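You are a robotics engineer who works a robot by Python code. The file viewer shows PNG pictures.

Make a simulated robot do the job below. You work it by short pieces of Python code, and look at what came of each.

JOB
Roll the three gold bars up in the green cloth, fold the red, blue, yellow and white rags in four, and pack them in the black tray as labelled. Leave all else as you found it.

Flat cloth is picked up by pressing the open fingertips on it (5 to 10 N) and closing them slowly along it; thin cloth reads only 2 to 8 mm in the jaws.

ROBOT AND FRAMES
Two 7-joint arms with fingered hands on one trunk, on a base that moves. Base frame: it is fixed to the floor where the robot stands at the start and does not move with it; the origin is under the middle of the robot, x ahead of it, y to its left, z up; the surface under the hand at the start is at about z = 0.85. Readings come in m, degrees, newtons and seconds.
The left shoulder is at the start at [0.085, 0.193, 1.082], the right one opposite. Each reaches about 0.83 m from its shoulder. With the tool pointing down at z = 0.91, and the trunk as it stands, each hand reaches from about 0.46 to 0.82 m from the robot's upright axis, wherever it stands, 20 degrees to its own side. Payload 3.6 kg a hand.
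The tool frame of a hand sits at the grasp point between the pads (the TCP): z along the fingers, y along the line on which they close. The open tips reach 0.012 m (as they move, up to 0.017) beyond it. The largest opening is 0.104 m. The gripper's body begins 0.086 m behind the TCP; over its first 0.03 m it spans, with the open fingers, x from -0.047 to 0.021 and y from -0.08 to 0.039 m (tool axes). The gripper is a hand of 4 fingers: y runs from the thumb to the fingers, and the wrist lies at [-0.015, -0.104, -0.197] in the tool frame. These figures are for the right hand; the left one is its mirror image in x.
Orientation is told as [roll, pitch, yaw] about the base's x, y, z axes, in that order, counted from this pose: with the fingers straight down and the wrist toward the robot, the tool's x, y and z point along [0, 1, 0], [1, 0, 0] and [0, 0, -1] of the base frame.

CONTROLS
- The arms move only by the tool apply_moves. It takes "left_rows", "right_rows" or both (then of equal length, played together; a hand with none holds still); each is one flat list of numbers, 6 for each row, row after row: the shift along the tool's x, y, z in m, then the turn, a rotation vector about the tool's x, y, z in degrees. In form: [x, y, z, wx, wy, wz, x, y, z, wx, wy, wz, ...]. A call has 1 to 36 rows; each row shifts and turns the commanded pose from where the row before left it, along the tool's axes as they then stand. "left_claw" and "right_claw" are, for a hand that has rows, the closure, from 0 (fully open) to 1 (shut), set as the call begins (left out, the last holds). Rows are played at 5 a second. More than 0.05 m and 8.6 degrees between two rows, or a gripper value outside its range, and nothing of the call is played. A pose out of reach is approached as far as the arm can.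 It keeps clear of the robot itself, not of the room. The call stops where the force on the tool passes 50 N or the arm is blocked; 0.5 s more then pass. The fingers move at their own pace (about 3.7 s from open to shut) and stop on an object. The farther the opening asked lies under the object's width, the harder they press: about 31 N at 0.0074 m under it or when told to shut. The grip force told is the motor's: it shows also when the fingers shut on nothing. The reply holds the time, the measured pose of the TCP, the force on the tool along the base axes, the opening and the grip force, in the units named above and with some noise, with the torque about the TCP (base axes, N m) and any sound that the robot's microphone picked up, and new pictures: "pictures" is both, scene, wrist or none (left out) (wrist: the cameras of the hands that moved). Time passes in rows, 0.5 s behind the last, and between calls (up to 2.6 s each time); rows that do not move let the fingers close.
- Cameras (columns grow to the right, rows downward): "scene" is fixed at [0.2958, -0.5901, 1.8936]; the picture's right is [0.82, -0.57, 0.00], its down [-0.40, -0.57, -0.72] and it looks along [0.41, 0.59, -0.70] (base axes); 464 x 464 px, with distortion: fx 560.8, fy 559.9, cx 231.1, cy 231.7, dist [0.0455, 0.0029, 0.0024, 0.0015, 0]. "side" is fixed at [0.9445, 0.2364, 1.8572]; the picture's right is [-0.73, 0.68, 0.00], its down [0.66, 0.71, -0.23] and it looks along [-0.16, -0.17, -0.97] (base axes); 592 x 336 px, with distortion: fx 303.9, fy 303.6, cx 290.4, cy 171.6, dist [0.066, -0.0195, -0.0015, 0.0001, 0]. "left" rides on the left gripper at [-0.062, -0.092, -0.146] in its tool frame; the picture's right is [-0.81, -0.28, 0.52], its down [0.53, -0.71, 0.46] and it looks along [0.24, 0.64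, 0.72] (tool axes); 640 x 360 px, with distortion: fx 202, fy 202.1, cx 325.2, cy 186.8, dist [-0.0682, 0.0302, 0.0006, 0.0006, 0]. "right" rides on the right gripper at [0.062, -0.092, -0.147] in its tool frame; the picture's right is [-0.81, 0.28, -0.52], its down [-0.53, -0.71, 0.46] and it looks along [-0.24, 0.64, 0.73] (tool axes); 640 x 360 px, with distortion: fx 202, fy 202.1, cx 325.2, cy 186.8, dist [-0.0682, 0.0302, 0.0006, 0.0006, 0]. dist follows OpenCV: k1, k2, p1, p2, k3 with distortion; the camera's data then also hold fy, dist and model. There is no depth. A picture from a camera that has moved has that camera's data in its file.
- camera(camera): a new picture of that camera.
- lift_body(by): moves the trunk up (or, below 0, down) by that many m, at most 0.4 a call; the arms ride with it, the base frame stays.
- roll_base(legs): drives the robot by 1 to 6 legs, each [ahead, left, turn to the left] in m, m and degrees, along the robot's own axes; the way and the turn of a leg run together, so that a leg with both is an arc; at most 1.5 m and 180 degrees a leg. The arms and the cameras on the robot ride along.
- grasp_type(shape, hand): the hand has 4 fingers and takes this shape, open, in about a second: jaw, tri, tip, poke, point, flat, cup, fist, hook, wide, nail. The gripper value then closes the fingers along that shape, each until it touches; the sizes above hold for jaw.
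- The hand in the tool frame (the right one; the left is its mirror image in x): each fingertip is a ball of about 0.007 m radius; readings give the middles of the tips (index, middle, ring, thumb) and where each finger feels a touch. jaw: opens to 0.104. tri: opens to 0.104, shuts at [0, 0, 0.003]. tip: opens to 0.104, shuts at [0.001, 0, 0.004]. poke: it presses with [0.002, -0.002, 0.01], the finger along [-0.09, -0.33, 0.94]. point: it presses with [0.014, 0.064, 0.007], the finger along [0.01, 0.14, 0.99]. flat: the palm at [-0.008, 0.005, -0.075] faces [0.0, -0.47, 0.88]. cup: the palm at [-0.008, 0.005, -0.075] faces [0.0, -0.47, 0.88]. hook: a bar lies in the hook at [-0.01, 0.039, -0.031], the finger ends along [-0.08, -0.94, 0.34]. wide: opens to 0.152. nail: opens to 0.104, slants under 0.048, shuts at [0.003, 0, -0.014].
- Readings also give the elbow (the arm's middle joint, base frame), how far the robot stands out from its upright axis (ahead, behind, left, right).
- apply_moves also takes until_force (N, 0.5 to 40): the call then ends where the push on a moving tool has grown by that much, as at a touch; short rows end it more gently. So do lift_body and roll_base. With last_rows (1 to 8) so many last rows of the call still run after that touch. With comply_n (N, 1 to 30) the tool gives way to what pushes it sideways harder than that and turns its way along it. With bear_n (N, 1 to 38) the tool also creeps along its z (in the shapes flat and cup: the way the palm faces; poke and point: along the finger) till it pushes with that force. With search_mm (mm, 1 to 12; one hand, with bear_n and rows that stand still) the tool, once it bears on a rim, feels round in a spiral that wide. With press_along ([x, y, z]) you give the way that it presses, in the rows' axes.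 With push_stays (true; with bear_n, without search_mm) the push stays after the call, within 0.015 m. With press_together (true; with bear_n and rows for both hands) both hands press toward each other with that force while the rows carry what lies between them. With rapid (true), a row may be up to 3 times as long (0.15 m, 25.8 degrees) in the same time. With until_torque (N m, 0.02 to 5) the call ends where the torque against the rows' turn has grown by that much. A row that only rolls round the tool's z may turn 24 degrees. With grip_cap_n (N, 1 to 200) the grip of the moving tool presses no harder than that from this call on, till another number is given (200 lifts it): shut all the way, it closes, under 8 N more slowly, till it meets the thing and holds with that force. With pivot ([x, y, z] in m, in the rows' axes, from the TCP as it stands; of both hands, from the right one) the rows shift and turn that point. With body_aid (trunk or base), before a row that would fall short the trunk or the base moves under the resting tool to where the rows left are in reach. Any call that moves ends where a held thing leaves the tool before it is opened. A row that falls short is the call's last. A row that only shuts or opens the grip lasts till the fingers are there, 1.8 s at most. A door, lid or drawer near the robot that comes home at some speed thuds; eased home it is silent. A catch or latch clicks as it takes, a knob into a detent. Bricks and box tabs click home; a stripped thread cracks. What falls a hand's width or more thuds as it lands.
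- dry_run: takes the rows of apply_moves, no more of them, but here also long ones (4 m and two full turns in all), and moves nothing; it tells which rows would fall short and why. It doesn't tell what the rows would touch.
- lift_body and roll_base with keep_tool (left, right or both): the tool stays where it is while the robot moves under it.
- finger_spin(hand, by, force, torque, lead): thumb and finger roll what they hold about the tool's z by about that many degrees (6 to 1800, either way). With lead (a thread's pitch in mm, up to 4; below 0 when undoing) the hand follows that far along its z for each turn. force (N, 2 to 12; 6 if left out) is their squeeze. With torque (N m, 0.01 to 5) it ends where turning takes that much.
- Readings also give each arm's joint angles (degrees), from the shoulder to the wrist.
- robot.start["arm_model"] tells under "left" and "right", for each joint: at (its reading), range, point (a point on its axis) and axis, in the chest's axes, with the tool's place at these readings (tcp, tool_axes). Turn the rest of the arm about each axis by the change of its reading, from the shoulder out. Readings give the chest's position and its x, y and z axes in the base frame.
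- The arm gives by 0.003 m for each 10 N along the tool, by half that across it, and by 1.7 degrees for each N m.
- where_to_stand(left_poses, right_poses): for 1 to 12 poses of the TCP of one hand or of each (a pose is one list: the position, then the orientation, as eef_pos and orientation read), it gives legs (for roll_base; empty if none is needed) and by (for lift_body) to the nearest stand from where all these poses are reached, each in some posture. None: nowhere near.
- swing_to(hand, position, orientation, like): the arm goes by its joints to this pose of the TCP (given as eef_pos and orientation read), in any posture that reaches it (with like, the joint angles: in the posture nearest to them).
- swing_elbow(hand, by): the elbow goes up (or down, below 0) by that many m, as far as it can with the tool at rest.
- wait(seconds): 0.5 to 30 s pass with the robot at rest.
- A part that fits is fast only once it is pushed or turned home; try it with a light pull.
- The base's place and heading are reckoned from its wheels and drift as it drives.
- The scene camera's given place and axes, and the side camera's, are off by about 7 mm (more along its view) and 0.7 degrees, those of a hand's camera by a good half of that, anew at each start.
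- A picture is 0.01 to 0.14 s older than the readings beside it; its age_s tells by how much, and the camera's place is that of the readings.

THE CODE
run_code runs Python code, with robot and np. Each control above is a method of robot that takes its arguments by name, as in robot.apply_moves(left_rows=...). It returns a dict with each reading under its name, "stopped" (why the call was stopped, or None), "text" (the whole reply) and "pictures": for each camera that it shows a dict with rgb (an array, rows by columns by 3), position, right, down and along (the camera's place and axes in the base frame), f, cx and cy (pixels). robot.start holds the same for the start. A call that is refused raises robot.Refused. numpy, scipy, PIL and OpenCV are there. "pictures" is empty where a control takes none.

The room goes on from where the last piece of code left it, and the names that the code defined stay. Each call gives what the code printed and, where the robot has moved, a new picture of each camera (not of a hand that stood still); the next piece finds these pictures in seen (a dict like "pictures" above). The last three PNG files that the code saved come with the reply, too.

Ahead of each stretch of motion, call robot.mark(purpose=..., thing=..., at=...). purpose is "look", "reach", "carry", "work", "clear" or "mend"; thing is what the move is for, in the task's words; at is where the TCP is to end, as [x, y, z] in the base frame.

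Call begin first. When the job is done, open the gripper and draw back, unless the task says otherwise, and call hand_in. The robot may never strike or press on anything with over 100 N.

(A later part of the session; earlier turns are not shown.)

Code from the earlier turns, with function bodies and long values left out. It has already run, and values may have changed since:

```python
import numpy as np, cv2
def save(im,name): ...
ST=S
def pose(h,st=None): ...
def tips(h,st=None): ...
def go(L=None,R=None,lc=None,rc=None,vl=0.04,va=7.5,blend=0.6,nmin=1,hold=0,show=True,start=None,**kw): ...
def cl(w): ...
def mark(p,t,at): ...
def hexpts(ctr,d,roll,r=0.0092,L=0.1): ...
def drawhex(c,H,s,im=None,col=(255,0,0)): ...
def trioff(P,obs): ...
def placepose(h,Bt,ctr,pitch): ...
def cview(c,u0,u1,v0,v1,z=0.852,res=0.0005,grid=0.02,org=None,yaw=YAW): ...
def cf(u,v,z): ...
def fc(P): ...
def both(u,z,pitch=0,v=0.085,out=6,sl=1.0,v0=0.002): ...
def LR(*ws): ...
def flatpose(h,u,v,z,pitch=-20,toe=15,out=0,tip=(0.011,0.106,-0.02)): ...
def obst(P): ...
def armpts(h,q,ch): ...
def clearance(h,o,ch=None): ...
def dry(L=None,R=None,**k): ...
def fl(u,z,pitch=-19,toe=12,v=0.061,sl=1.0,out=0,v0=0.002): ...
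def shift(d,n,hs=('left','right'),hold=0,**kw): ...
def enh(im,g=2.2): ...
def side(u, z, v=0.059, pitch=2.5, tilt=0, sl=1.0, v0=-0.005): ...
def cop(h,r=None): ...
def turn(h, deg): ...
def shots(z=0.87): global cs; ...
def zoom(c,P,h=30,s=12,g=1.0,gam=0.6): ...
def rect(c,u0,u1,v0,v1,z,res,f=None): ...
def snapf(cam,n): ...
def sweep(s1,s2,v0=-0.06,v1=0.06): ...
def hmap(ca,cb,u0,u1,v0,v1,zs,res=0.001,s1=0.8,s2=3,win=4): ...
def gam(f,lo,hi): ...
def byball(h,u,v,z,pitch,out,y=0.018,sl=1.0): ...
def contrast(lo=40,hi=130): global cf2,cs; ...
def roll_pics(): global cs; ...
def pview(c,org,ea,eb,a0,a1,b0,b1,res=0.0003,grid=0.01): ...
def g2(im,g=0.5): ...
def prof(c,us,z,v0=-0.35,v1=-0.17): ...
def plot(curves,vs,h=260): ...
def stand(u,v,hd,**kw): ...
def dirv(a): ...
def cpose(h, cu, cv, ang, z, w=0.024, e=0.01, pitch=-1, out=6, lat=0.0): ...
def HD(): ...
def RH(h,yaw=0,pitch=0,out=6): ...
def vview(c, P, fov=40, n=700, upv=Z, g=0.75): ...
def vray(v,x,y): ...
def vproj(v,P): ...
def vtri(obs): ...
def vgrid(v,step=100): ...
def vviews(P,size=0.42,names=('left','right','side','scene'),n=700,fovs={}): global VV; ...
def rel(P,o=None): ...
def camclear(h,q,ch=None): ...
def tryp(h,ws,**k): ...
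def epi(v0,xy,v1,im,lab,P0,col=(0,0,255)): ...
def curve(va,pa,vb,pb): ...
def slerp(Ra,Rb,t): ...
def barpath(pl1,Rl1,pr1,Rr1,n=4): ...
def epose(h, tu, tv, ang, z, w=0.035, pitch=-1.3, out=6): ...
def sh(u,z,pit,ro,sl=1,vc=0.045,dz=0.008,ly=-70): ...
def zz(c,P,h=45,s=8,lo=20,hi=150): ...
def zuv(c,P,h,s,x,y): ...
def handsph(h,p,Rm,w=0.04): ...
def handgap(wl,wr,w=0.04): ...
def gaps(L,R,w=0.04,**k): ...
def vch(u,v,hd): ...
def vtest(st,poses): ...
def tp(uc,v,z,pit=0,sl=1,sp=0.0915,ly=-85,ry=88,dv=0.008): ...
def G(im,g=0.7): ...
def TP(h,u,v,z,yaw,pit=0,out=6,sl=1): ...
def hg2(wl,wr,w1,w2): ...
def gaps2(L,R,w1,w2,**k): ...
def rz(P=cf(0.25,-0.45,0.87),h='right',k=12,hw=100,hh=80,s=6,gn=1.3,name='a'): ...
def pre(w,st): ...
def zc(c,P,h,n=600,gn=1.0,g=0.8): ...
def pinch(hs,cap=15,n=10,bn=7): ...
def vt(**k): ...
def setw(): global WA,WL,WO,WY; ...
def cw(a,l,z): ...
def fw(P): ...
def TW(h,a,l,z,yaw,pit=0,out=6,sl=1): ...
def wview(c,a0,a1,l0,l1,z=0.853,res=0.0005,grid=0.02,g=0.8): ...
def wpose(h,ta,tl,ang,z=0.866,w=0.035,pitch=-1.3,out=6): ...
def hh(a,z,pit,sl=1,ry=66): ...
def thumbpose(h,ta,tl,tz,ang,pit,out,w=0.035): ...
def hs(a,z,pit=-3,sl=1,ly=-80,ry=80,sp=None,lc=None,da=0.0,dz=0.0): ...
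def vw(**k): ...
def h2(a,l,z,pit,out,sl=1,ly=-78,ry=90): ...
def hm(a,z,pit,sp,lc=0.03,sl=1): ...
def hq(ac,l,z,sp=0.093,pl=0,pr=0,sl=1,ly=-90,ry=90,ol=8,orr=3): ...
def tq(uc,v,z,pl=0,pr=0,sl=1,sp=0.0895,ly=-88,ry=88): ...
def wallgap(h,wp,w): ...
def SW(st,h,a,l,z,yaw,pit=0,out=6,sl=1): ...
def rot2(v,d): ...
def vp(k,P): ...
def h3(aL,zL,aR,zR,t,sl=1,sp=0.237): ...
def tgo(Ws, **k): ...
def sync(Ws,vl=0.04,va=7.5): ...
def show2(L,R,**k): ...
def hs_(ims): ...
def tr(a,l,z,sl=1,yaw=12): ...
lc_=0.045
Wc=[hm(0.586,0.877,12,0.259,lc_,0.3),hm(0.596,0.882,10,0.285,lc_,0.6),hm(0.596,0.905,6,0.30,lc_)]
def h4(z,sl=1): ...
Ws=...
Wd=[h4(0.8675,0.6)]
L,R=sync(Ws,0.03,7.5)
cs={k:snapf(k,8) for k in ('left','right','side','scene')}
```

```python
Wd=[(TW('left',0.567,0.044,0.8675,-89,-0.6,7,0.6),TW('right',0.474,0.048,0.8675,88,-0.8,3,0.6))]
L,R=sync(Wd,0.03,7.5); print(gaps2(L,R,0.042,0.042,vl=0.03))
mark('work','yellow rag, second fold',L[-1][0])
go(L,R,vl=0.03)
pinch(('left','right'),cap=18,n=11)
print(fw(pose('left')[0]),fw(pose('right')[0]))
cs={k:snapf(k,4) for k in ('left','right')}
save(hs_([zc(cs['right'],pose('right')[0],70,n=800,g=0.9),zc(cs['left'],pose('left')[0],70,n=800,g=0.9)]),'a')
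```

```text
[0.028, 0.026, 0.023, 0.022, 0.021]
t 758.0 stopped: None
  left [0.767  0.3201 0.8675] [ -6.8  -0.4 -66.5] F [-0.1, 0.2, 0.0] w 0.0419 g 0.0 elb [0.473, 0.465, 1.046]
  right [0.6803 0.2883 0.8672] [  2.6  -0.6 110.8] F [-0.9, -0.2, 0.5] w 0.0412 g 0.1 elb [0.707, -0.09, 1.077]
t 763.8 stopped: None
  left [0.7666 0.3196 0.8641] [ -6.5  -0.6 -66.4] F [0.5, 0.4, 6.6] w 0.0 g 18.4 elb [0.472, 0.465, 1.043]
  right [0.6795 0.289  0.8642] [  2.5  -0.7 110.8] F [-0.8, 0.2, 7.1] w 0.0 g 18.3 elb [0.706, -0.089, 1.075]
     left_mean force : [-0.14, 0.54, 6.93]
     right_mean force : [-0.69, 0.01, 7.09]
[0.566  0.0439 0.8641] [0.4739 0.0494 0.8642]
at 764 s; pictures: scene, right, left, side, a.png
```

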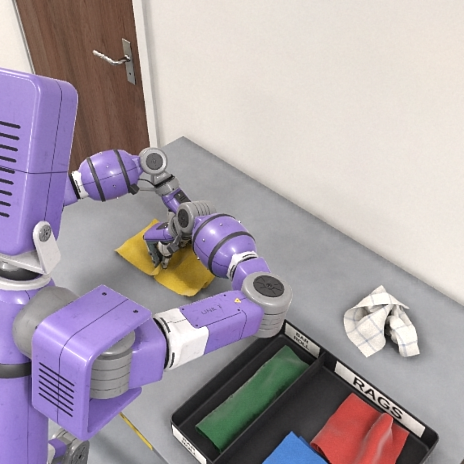

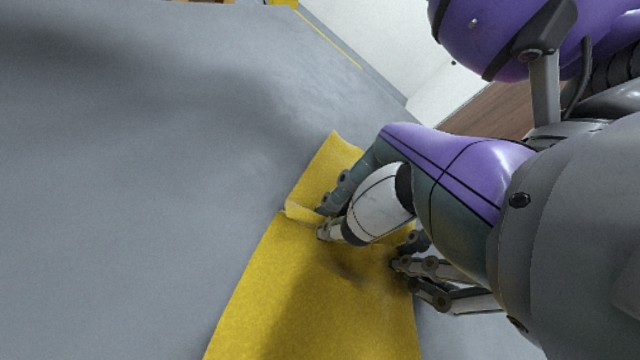

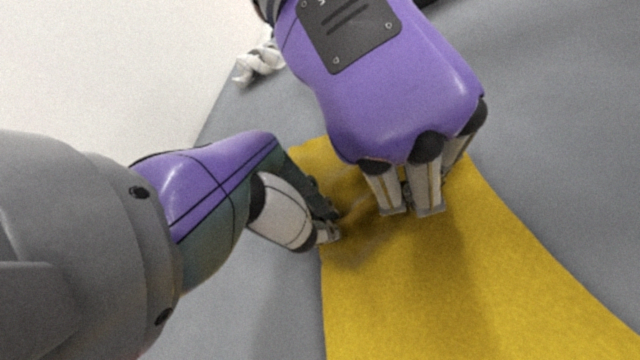

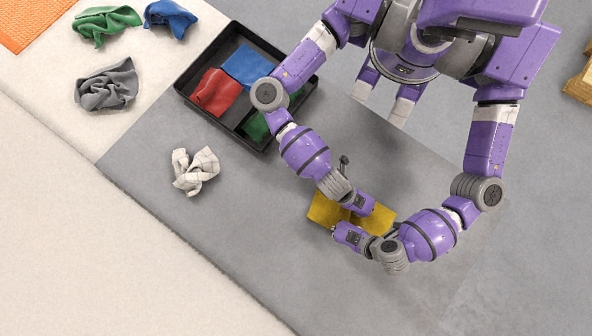

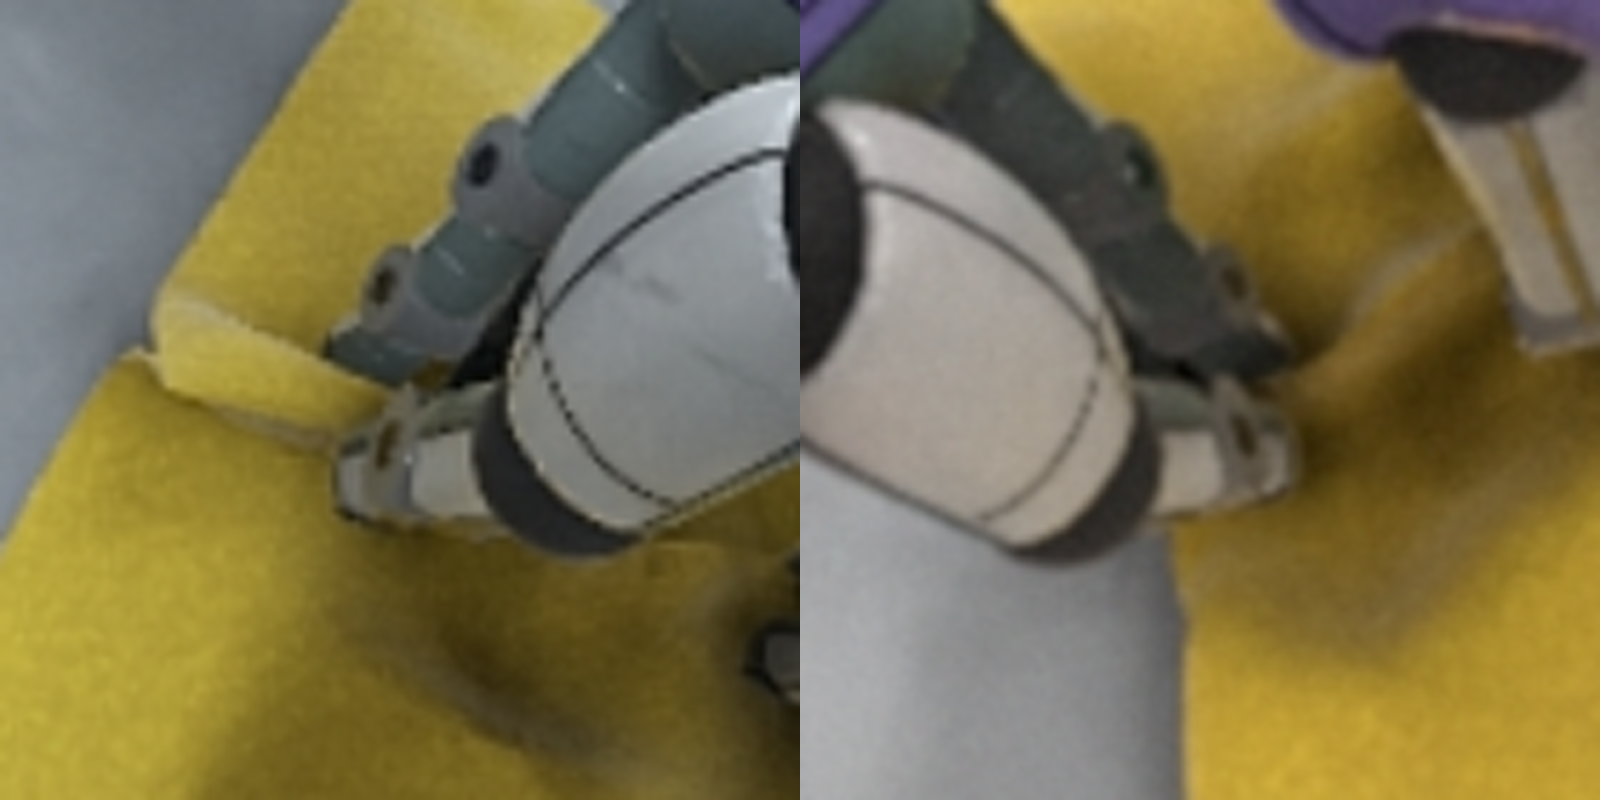

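```python
Ws=[(TW('left',0.565,0.044,0.89,-89,-0.6,7,0.6),TW('right',0.475,0.048,0.89,88,-0.8,3,0.6)),hq(0.51,0.04,0.98,0.0895,ly=-88,ry=88,ol=7),hq(0.49,0.03,1.09,0.0895,ly=-88,ry=88,ol=7)]
L,R=sync(Ws,0.025,6); print(gaps2(L,R,0.0,0.0,vl=0.025))
if dry(L,R,vl=0.025):
    mark('work','yellow rag, second fold',L[-1][0])
    go(L,R,vl=0.025)
    for i in range(4): snapf('side',3)
    cs={k:snapf(k,6) for k in ('left','right','side','scene')}
    VV=vviews(cw(0.49,0.03,1.0),size=0.28,n=600)
    save(np.vstack([np.hstack([G(vgrid(VV[k]),1.2) for k in ('left','right')]),np.hstack([G(vgrid(VV[k]),1.2) for k in ('scene','side')])]),'b')
```

```text
[0.021, 0.02, 0.019, 0.018, 0.018, 0.018, 0.018, 0.017, 0.017, 0.017, 0.017, 0.017, 0.017]
13 rows: every row is in reach
   left low elbow [0.471 0.465 1.044] end q [113.  23. -55.  74. 103. -94. -32.] err 0.0002 clear (np.float64(0.122), 'j7', 'table', 0)
   right low elbow [ 0.705 -0.089  1.075] end q [123.  30. -72. 101. 110. -74. -15.] err 0.0003 clear (np.float64(0.107), 'fore', 'tray', 0)
   arm to arm (np.float64(0.092), 'j7', 'j7', 0)
t 766.7 stopped: None
  left [0.7436 0.2953 1.0859] [ -7.3  -0.2 -65.2] F [-0.1, -0.5, -0.2] w 0.0 g 18.0 elb [0.49, 0.477, 1.144]
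  right [0.6619 0.2592 1.0864] [  3.4   0.3 110.7] F [0.0, 0.6, 0.1] w 0.0 g 18.1 elb [0.716, -0.101, 1.187]
at 767 s; pictures: scene, right, left, side, b.png
```

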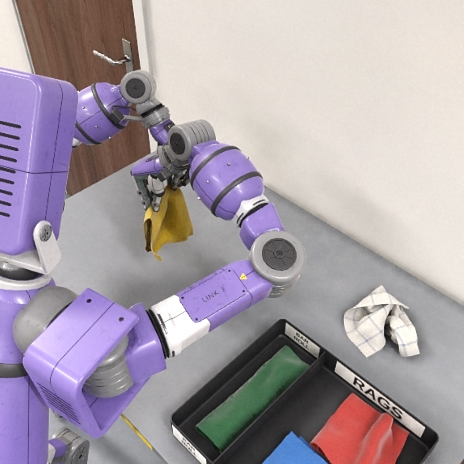

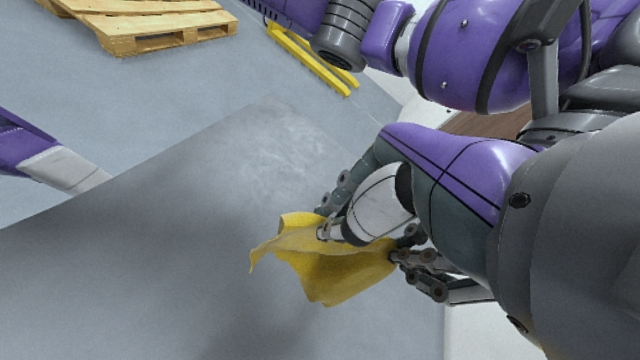

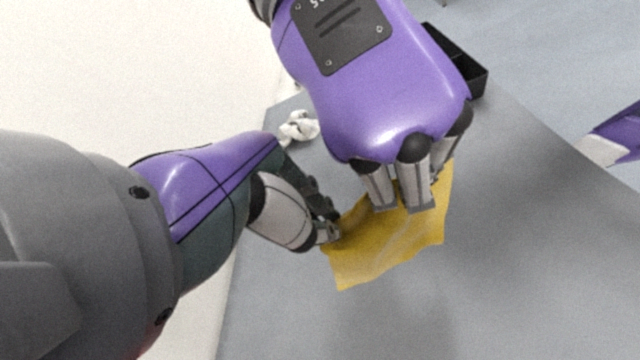

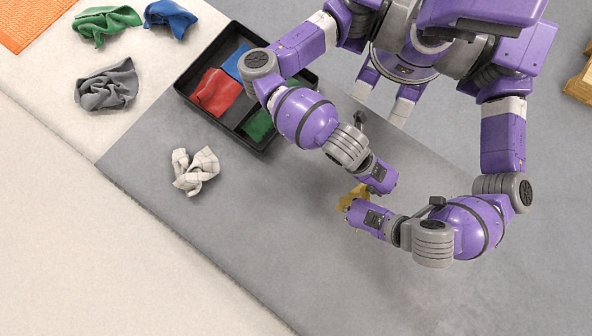

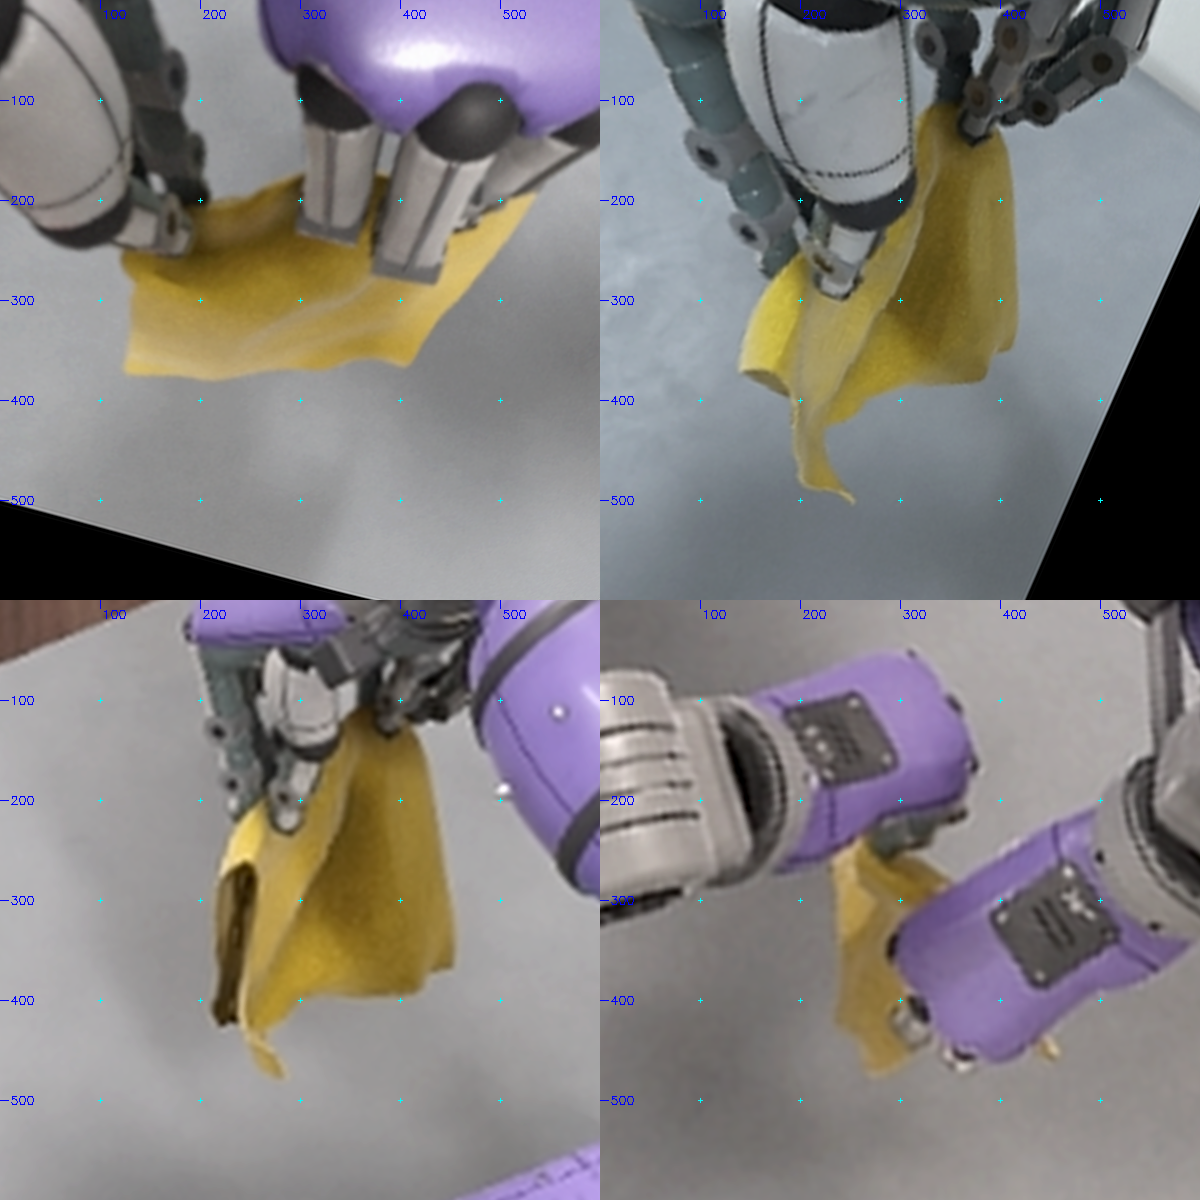

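```python
stF=(-0.21,-0.37,0)
uc=0.247
seq=[(-0.282,1.072,0,0),(-0.284,1.046,0,0),(-0.32,1.022,0,0),(-0.375,0.982,0,0),(-0.425,0.942,2,-5),(-0.462,0.91,4,-9),(-0.478,0.897,6,-10)]
Wt=[tq(uc,v,z,pl,pr) for v,z,pl,pr in seq]
print(vtest(stF,{'left':[w[0] for w in Wt],'right':[w[1] for w in Wt]}))
print(wallgap('left',Wt[-1][0],0.03),wallgap('right',Wt[-1][1],0.03),hg2(Wt[-1][0],Wt[-1][1],0.03,0.03))
print(ST['stands out'])
mark('carry','yellow rag',Wt[-1][0][0])
stand(*stF)
print(fc(pose('left')[0]),fc(pose('right')[0]))
cs={k:snapf(k,8) for k in ('left','right','side','scene')}
save(hs_([G(cview(cs[k],0.0,0.38,-0.60,-0.18,z=0.911,res=0.0007),0.6) for k in ('left','right','side')]),'a')
```

```text
{'left': ('err 0.000/0', 'cam', np.float64(0.014), (np.float64(0.094), 'elbow', 'tray', 6), array([ 98.,   8., -68.,  74.,  84., -76., -26.])), 'right': ('err 0.000/0', 'cam', np.float64(0.045), (np.float64(0.081), 'j7', 'tray', 6), array([ 94.,  62., -76., 115., 112., -53., -49.]))}
{'div': 0.117, 'right': 0.037, 'near': 0.245, 'far': 0.002} {'div': 0.112, 'right': 0.042, 'near': 0.146, 'far': 0.093} (0.02, 18, 14)
[0.62, 0.26, 0.37, 0.4]
t 770.8 stopped: None
  left [ 0.8155 -0.1822  1.0858] [ -7.3  -0.2 -79.3] F [-0.3, -0.2, -0.4] w 0.0 g 18.1 elb [0.614, 0.055, 1.144]
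  right [ 0.7274 -0.197   1.0861] [ 3.1  0.  96.7] F [-0.3, 0.6, 0.0] w 0.0 g 18.2 elb [0.692, -0.562, 1.186]
[0.2929, -0.2892, 8.8] [0.3476, -0.2815, 1.169]
[ 0.3202 -0.3352  1.0858] [ 0.2309 -0.3355  1.0861]
at 772 s; pictures: scene, right, left, side, a.png
```

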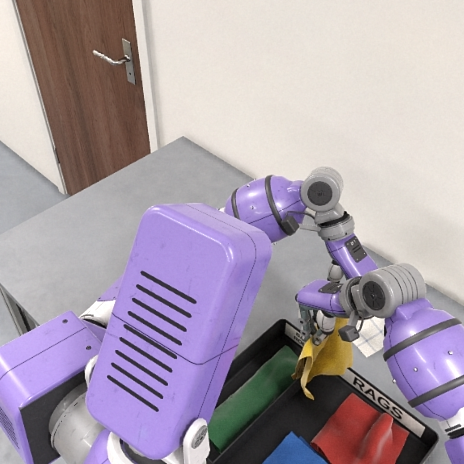

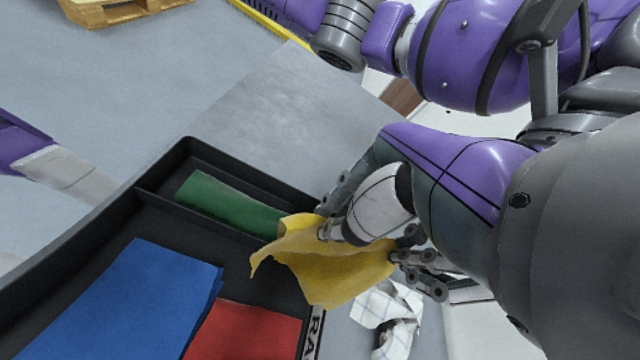

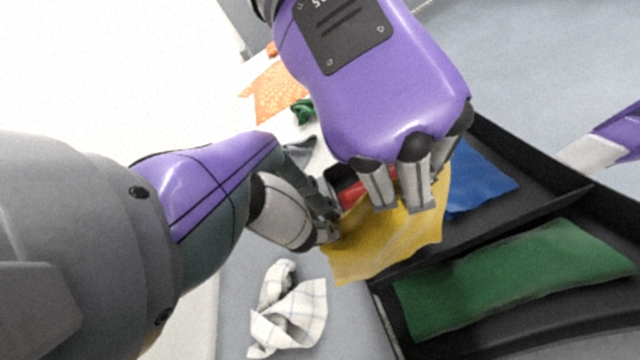

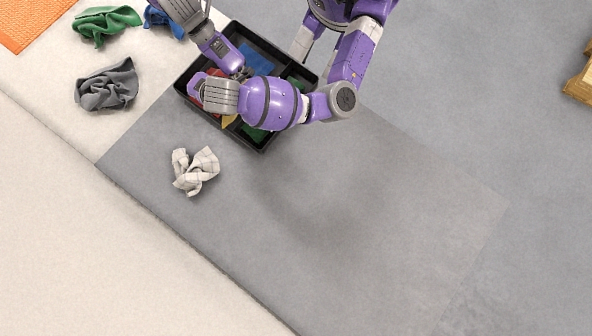

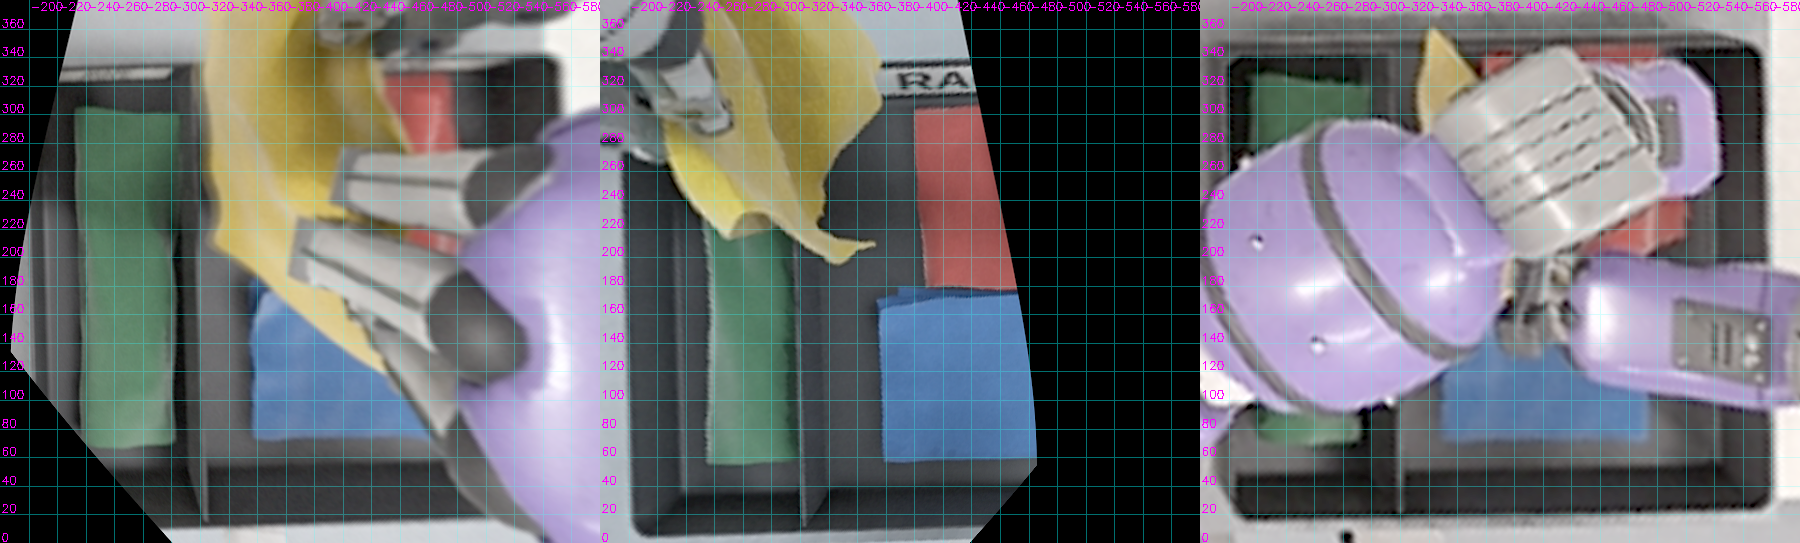

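```python
save(hs_([G(cview(cs[k],0.14,0.38,-0.60,-0.18,z=0.911,res=0.0005,grid=0.02),0.55) for k in ('left','right')]),'a')
VV=vviews(cf(0.27,-0.335,0.97),size=0.28,n=600)
save(np.hstack([G(vgrid(VV[k]),1.0) for k in ('left','right','scene')]),'b')
```

```text
at 772 s; pictures: a.png, b.png
```

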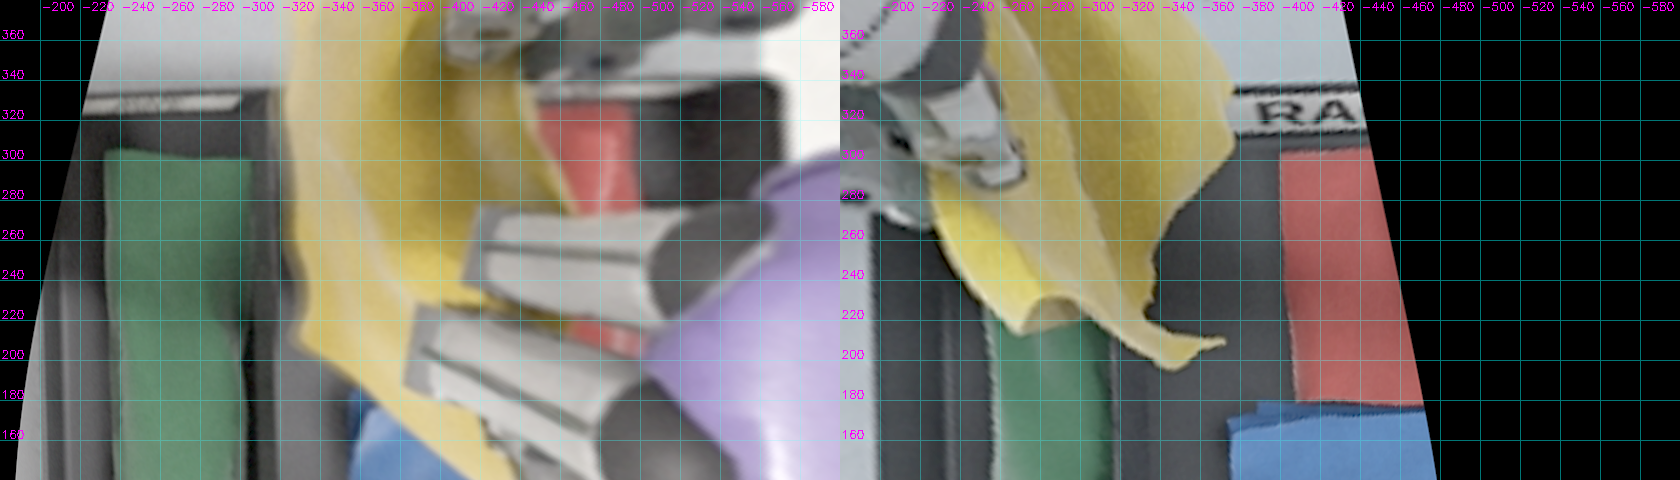

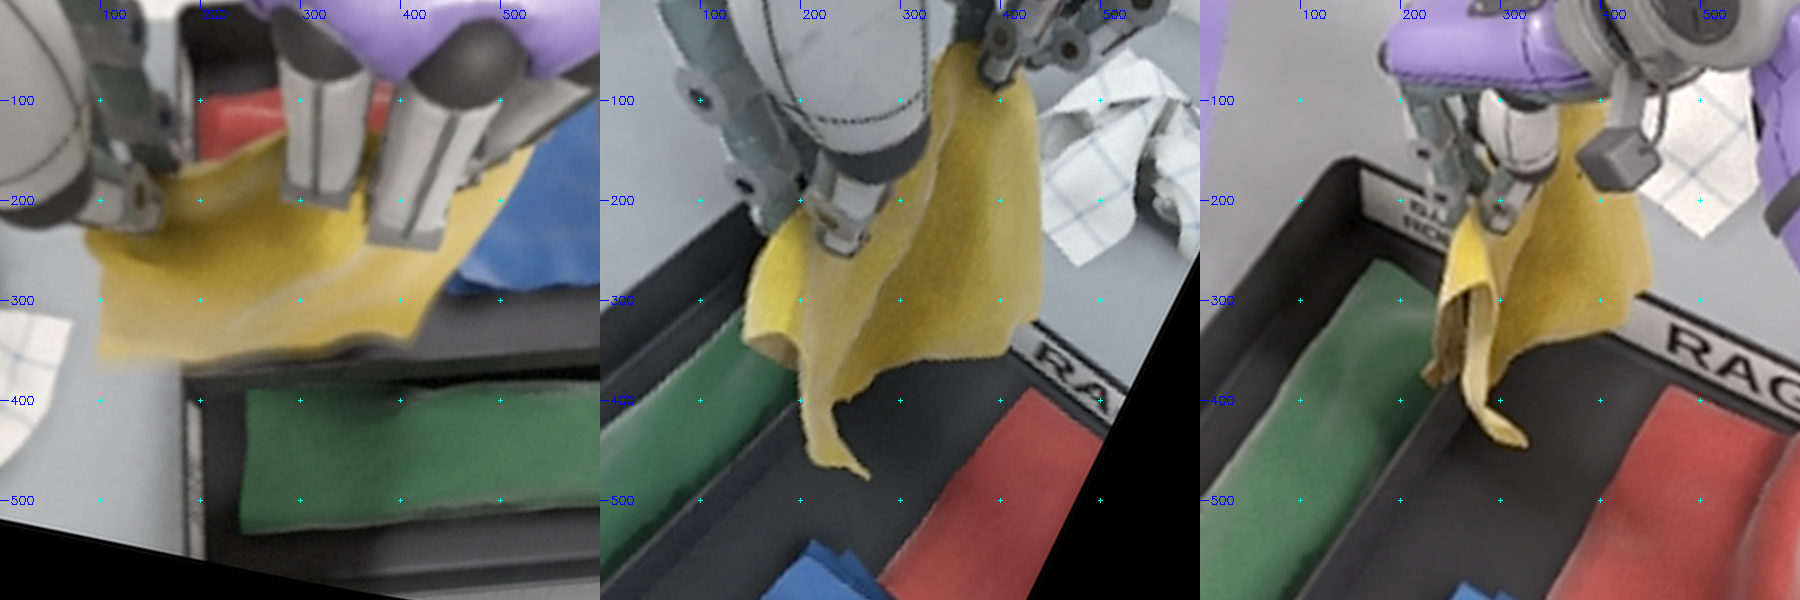

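```python
for dx in (0,12):
    print(vt(right=(436,320),scene=(450-dx,290)),vt(right=(406,352),scene=(427-dx,327)),vt(right=(270,480),scene=(326-dx,444)),vt(right=(222,405),scene=(290-dx,390)))
x,y=vp('scene',tips('right')[3]); print(x,y)
uc=0.238
seq=[(-0.268,1.074,0,0),(-0.270,1.046,0,0),(-0.32,1.02,0,0),(-0.375,0.982,0,0),(-0.425,0.942,2,-5),(-0.462,0.91,4,-9),(-0.480,0.897,6,-10)]
Wt=[tq(uc,v,z,pl,pr) for v,z,pl,pr in seq]
print(wallgap('left',Wt[-1][0],0.03),wallgap('right',Wt[-1][1],0.03))
L,R=sync(Wt,0.022,6); dry(L,R,vl=0.022); print(gaps2(L,R,0,0,vl=0.022))
```

```text
(array([ 0.315, -0.387,  0.959]), [0.0035, 0.0035]) (array([ 0.289, -0.389,  0.964]), [0.0033, 0.0033]) (array([ 0.201, -0.388,  0.987]), [0.0016, 0.0016]) (array([ 0.204, -0.365,  1.013]), [0.0048, 0.0048])
(array([ 0.305, -0.388,  0.974]), [0.0009, 0.0009]) (array([ 0.286, -0.387,  0.968]), [0.0005, 0.0005]) (array([ 0.201, -0.385,  0.983]), [0.0009, 0.0009]) (array([ 0.205, -0.36 ,  1.005]), [0.0027, 0.0027])
281.0965103044909 230.2337431667084
{'div': 0.119, 'right': 0.035, 'near': 0.238, 'far': 0.01} {'div': 0.114, 'right': 0.04, 'near': 0.14, 'far': 0.102}
20 rows: every row is in reach
   left low elbow [ 0.625 -0.022  1.058] end q [ 98.   7. -69.  74.  84. -76. -25.] err 0.0002 clear (np.float64(0.095), 'elbow', 'tray', 19)
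   right low elbow [ 0.584 -0.71   1.095] end q [ 93.  63. -76. 115. 113. -54. -51.] err 0.0001 clear (np.float64(0.081), 'j7', 'tray', 19)
   arm to arm (np.float64(0.092), 'j7', 'j7', 3)
[0.018, 0.018, 0.018, 0.018, 0.018, 0.017, 0.017, 0.017, 0.017, 0.017, 0.017, 0.018, 0.018, 0.018, 0.019, 0.019, 0.02, 0.02, 0.02, 0.02]
at 772 s; pictures: scene, side
```

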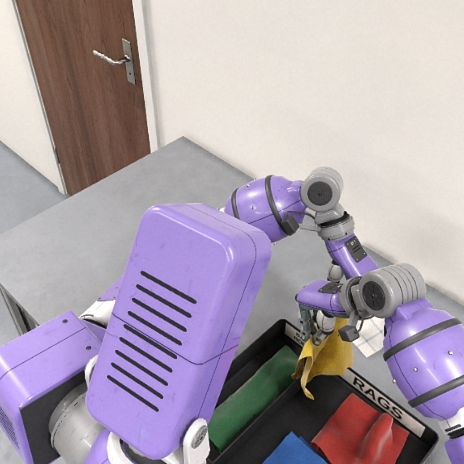

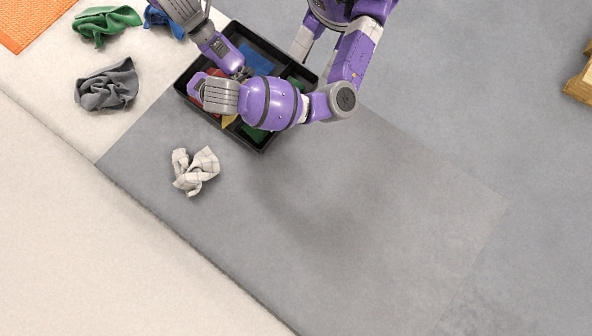

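```python
seq=[(-0.262,1.08,0,0),(-0.246,1.055,0,0),(-0.25,1.033,0,0),(-0.268,1.019,0,0),(-0.32,1.008,0,0),(-0.375,0.976,0,0),(-0.425,0.94,2,-5),(-0.462,0.91,4,-9),(-0.480,0.897,6,-10)]
Wt=[tq(uc,v,z,pl,pr) for v,z,pl,pr in seq]
L,R=sync(Wt,0.018,6)
if dry(L,R,vl=0.018):
    mark('carry','yellow rag',Wt[-1][0][0])
    go(L,R,vl=0.018)
    cs={k:snapf(k,6) for k in ('left','right','side','scene')}
    save(hs_([G(cview(cs[k],0.10,0.36,-0.58,-0.28,z=0.875,res=0.0005,grid=0.02),0.7) for k in ('left','right','scene')]),'a')
```

```text
26 rows: every row is in reach
   left low elbow [ 0.625 -0.024  1.058] end q [ 98.   7. -69.  74.  84. -76. -25.] err 0.0001 clear (np.float64(0.094), 'elbow', 'tray', 24)
   right low elbow [ 0.584 -0.71   1.096] end q [ 94.  63. -76. 115. 113. -54. -51.] err 0.0001 clear (np.float64(0.081), 'j7', 'tray', 25)
   arm to arm (np.float64(0.092), 'j7', 'j7', 4)
t 777.7 stopped: None
  left [ 0.8015 -0.3315  0.8979] [ -7.    5.7 -78.9] F [-0.3, -0.1, -0.2] w 0.0 g 18.1 elb [0.626, -0.034, 1.054]
  right [ 0.7138 -0.3462  0.8975] [ 3.  -9.7 97.4] F [-0.3, 0.6, 0.5] w 0.0 g 18.5 elb [0.584, -0.71, 1.094]
at 778 s; pictures: scene, right, left, side, a.png
```

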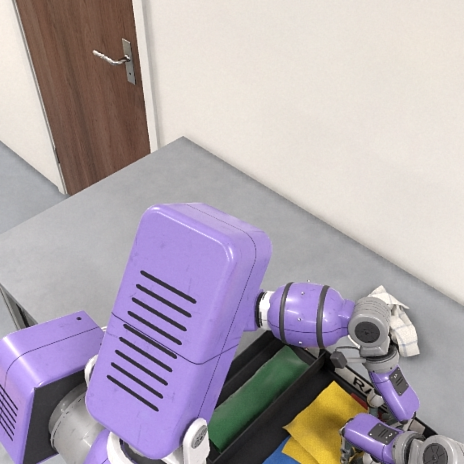

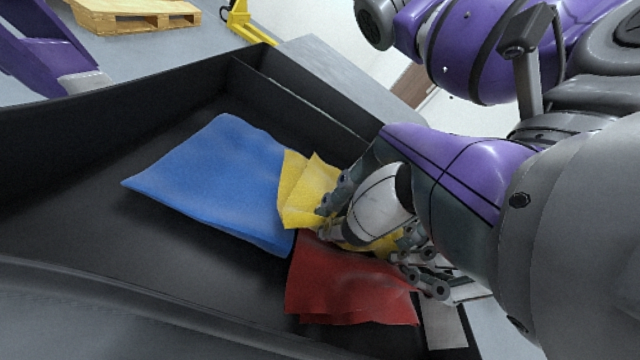

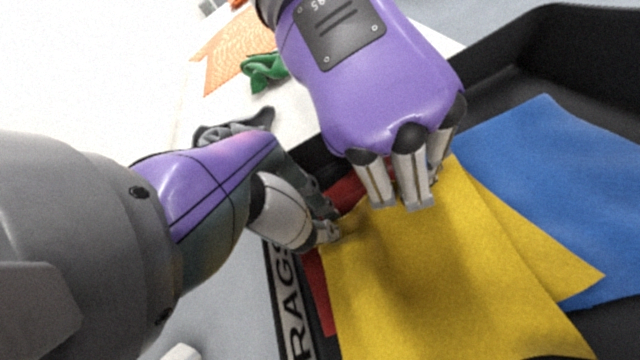

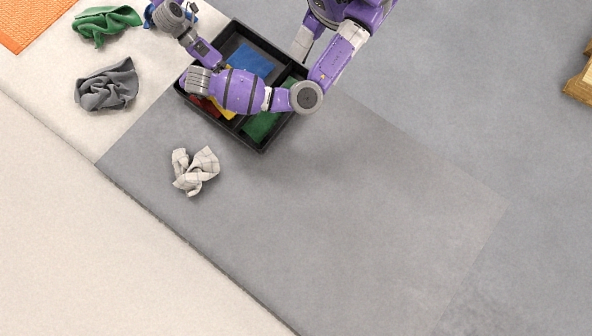

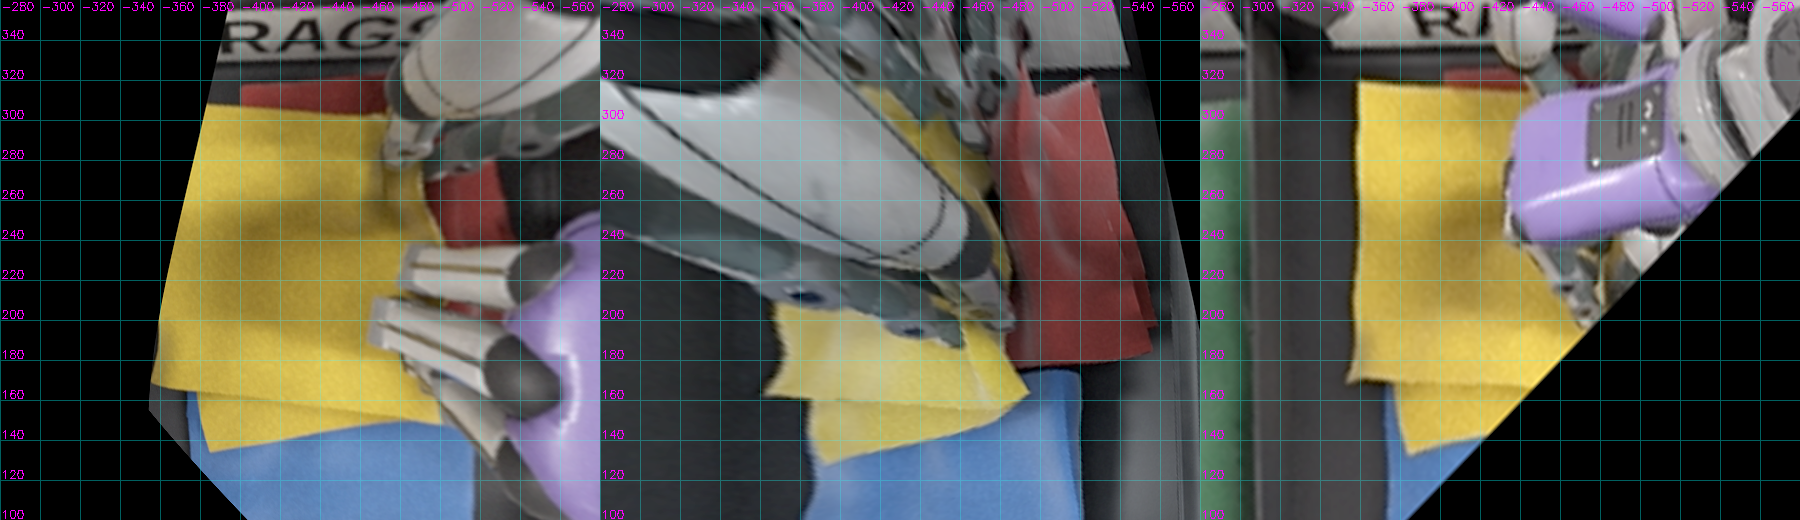

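```python
Wr=[tq(uc,-0.486,0.898,6,-10,0.25),tq(uc,-0.492,0.915,4,-8,0.6),tq(uc-0.003,-0.49,0.96,0,-4,1,0.10)]
L,R=sync(Wr,0.018,6); print(gaps2(L,R,0.03,0.03,vl=0.018))
mark('clear','yellow rag',Wr[-1][0][0])
go(L,R,vl=0.018,lc=cl(0.028),rc=cl(0.028),blend=0.4)
cs={k:snapf(k,6) for k in ('left','right','side','scene')}
save(hs_([G(cview(cs[k],0.10,0.36,-0.58,-0.28,z=0.875,res=0.0005,grid=0.02),0.7) for k in ('left','right','scene')]),'a')
```

```text
[0.019, 0.019, 0.019, 0.02, 0.021, 0.024, 0.027, 0.029, 0.029]
t 780.3 stopped: None
  left [ 0.8055 -0.341   0.96  ] [ -6.9   0.4 -78.5] F [0.1, 0.3, 0.0] w 0.0269 g 0.0 elb [0.632, -0.029, 1.076]
  right [ 0.7069 -0.3581  0.9595] [ 3.2 -4.5 97.1] F [-0.7, 0.1, 0.2] w 0.0304 g 0.0 elb [0.588, -0.714, 1.123]
at 780 s; pictures: scene, right, left, side, a.png
```

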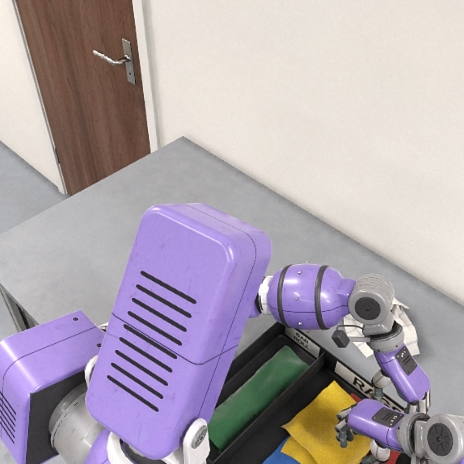

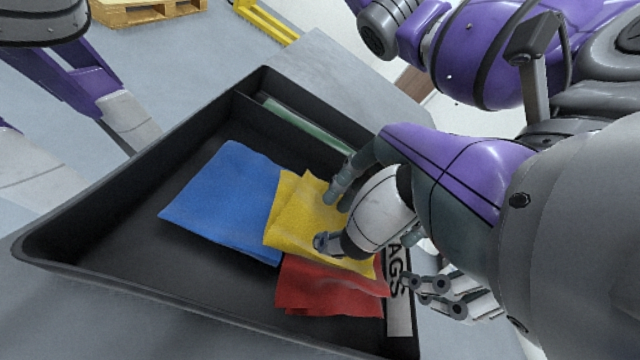

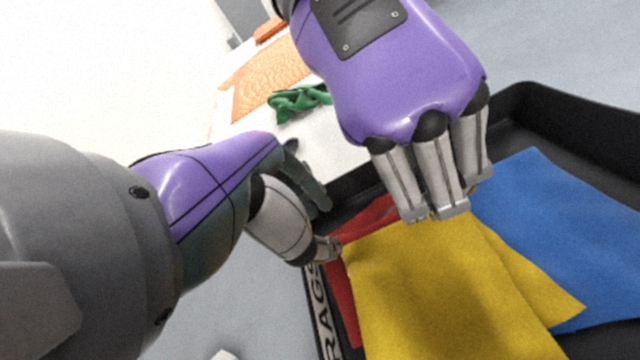

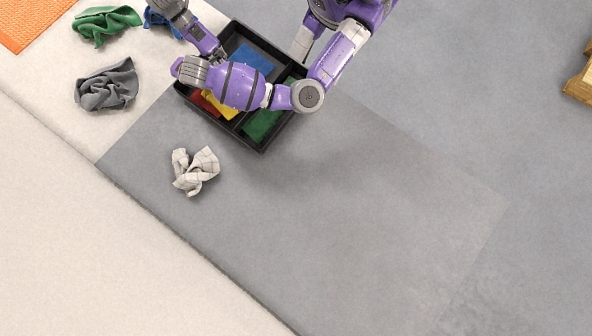

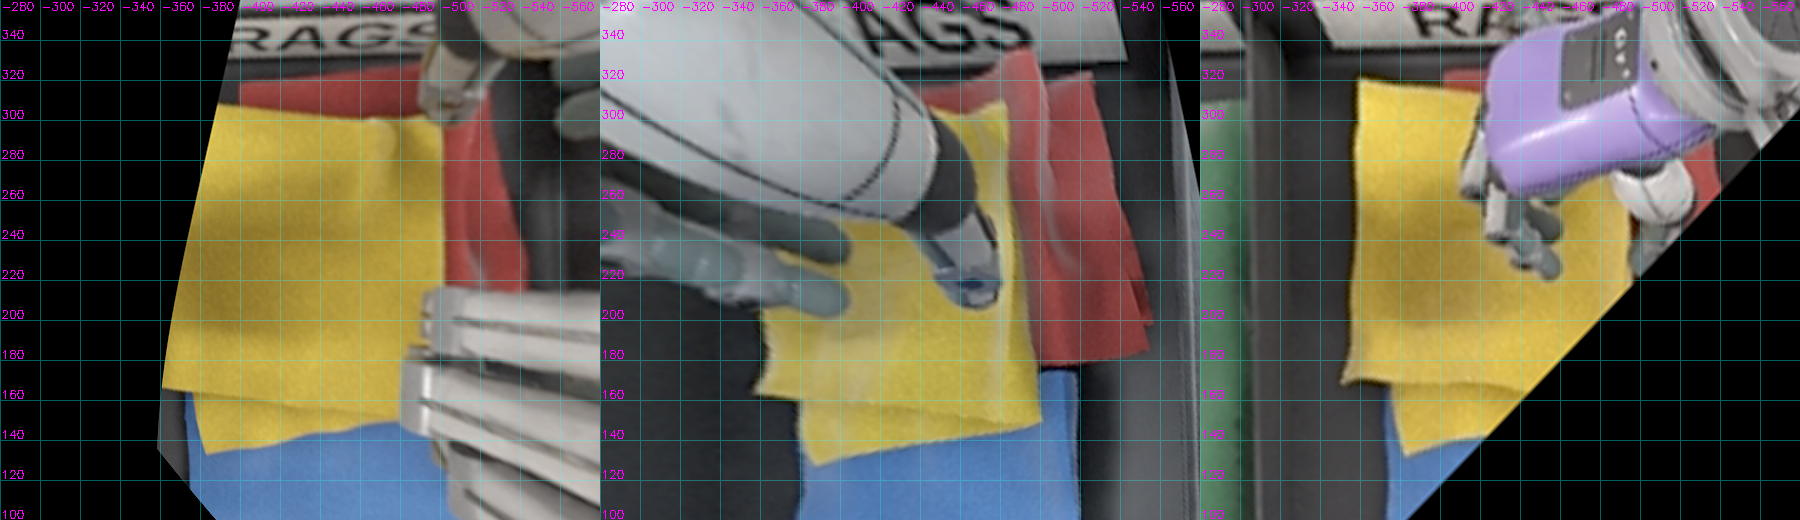

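```python
cs={k:snapf(k,16) for k in ('side',)}
save(G(cview(cs['side'],0.39,0.65,-0.49,-0.23,z=0.86,res=0.0003,grid=0.02),1.3),'a')
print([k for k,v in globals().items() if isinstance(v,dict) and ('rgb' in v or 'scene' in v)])
```

```text
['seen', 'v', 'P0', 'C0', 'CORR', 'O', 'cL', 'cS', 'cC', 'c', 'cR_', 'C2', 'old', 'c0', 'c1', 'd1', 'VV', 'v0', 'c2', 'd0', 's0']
at 780 s; pictures: a.png
```

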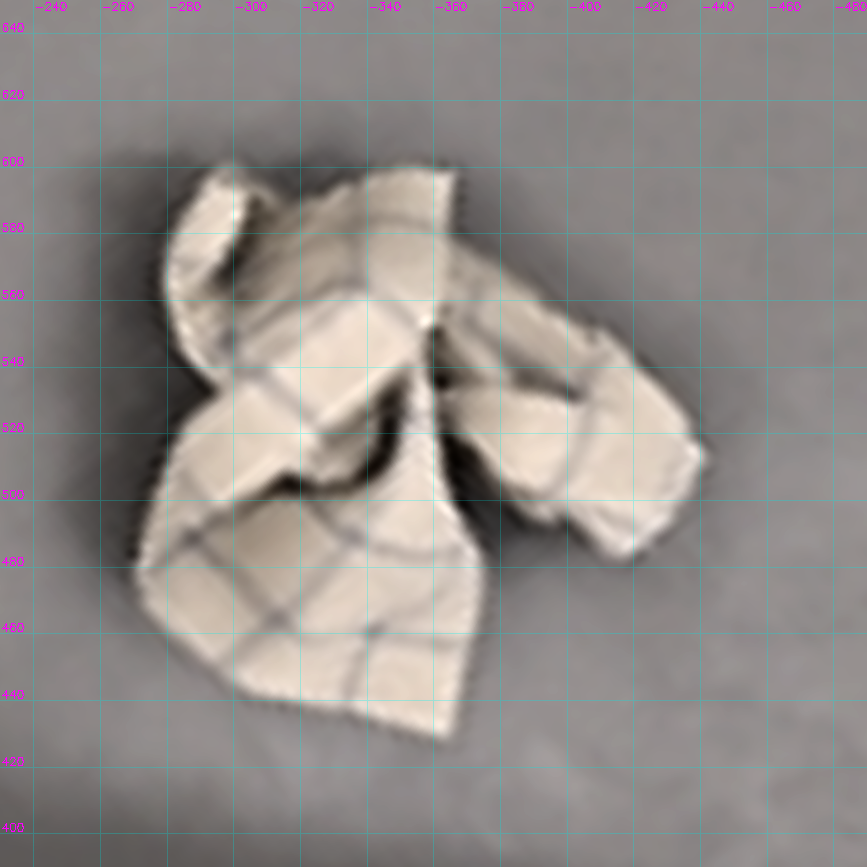

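```python
setw()
Wl=[TP('left',0.31,-0.44,1.01,-65,0,10),TP('left',0.33,-0.30,1.05,-25,0,30),TW('left',0.54,0.19,1.07,5,0,62)]
Wr=[TP('right',0.20,-0.49,0.99,84,-3,3),TP('right',0.28,-0.47,1.0,55,-2,4),TP('right',0.39,-0.42,0.96,20,-1.3,4)]
L,R=sync(list(zip(Wl,Wr)),0.035,7.5); print(gaps2(L,R,0.035,0.035,vl=0.035))
if dry(L,R,vl=0.035):
    mark('reach','white rag corner',cf(0.45,-0.35,0.8665))
    go(L,R,vl=0.035,lc=cl(0.03),rc=cl(0.035))
    cs={k:snapf(k,12) for k in ('left','right','side','scene')}
    VV=vviews(cf(0.515,-0.355,0.865),size=0.26,n=800)
    save(np.hstack([G(vgrid(VV[k]),1.7) for k in ('left','right')]),'a')
    save(np.hstack([G(vgrid(VV[k]),1.7) for k in ('scene','side')]),'b')
```

```text
[0.029, 0.031, 0.037, 0.045, 0.05, 0.046, 0.048, 0.061, 0.08, 0.095, 0.109, 0.124, 0.143, 0.165, 0.186, 0.203, 0.201, 0.201]
18 rows: every row is in reach
   left low elbow [0.449 0.188 1.068] end q [ 66.  71. -28. 111.  99. -39.  51.] err 0.0001 clear (np.float64(0.113), 'elbow', 'tray', 0)
   right low elbow [ 0.588 -0.713  1.123] end q [113.  36. -83.  96.  63. -62.  45.] err 0.0002 clear (np.float64(0.152), 'j7', 'tray', 0)
   arm to arm (np.float64(0.108), 'j7', 'j7', 0)
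t 784.3 stopped: None
  left [ 0.7989 -0.0189  1.0691] [-62.1   0.2  13.9] F [-0.3, 0.5, -0.4] w 0.0288 g 0.1 elb [0.384, 0.211, 1.083]
  right [ 0.8977 -0.2543  0.9607] [ 3.7 -1.2 29.5] F [-0.8, -0.1, 0.6] w 0.0359 g 0.0 elb [0.683, -0.588, 1.135]
at 784 s; pictures: scene, right, left, side, a.png, b.png
```

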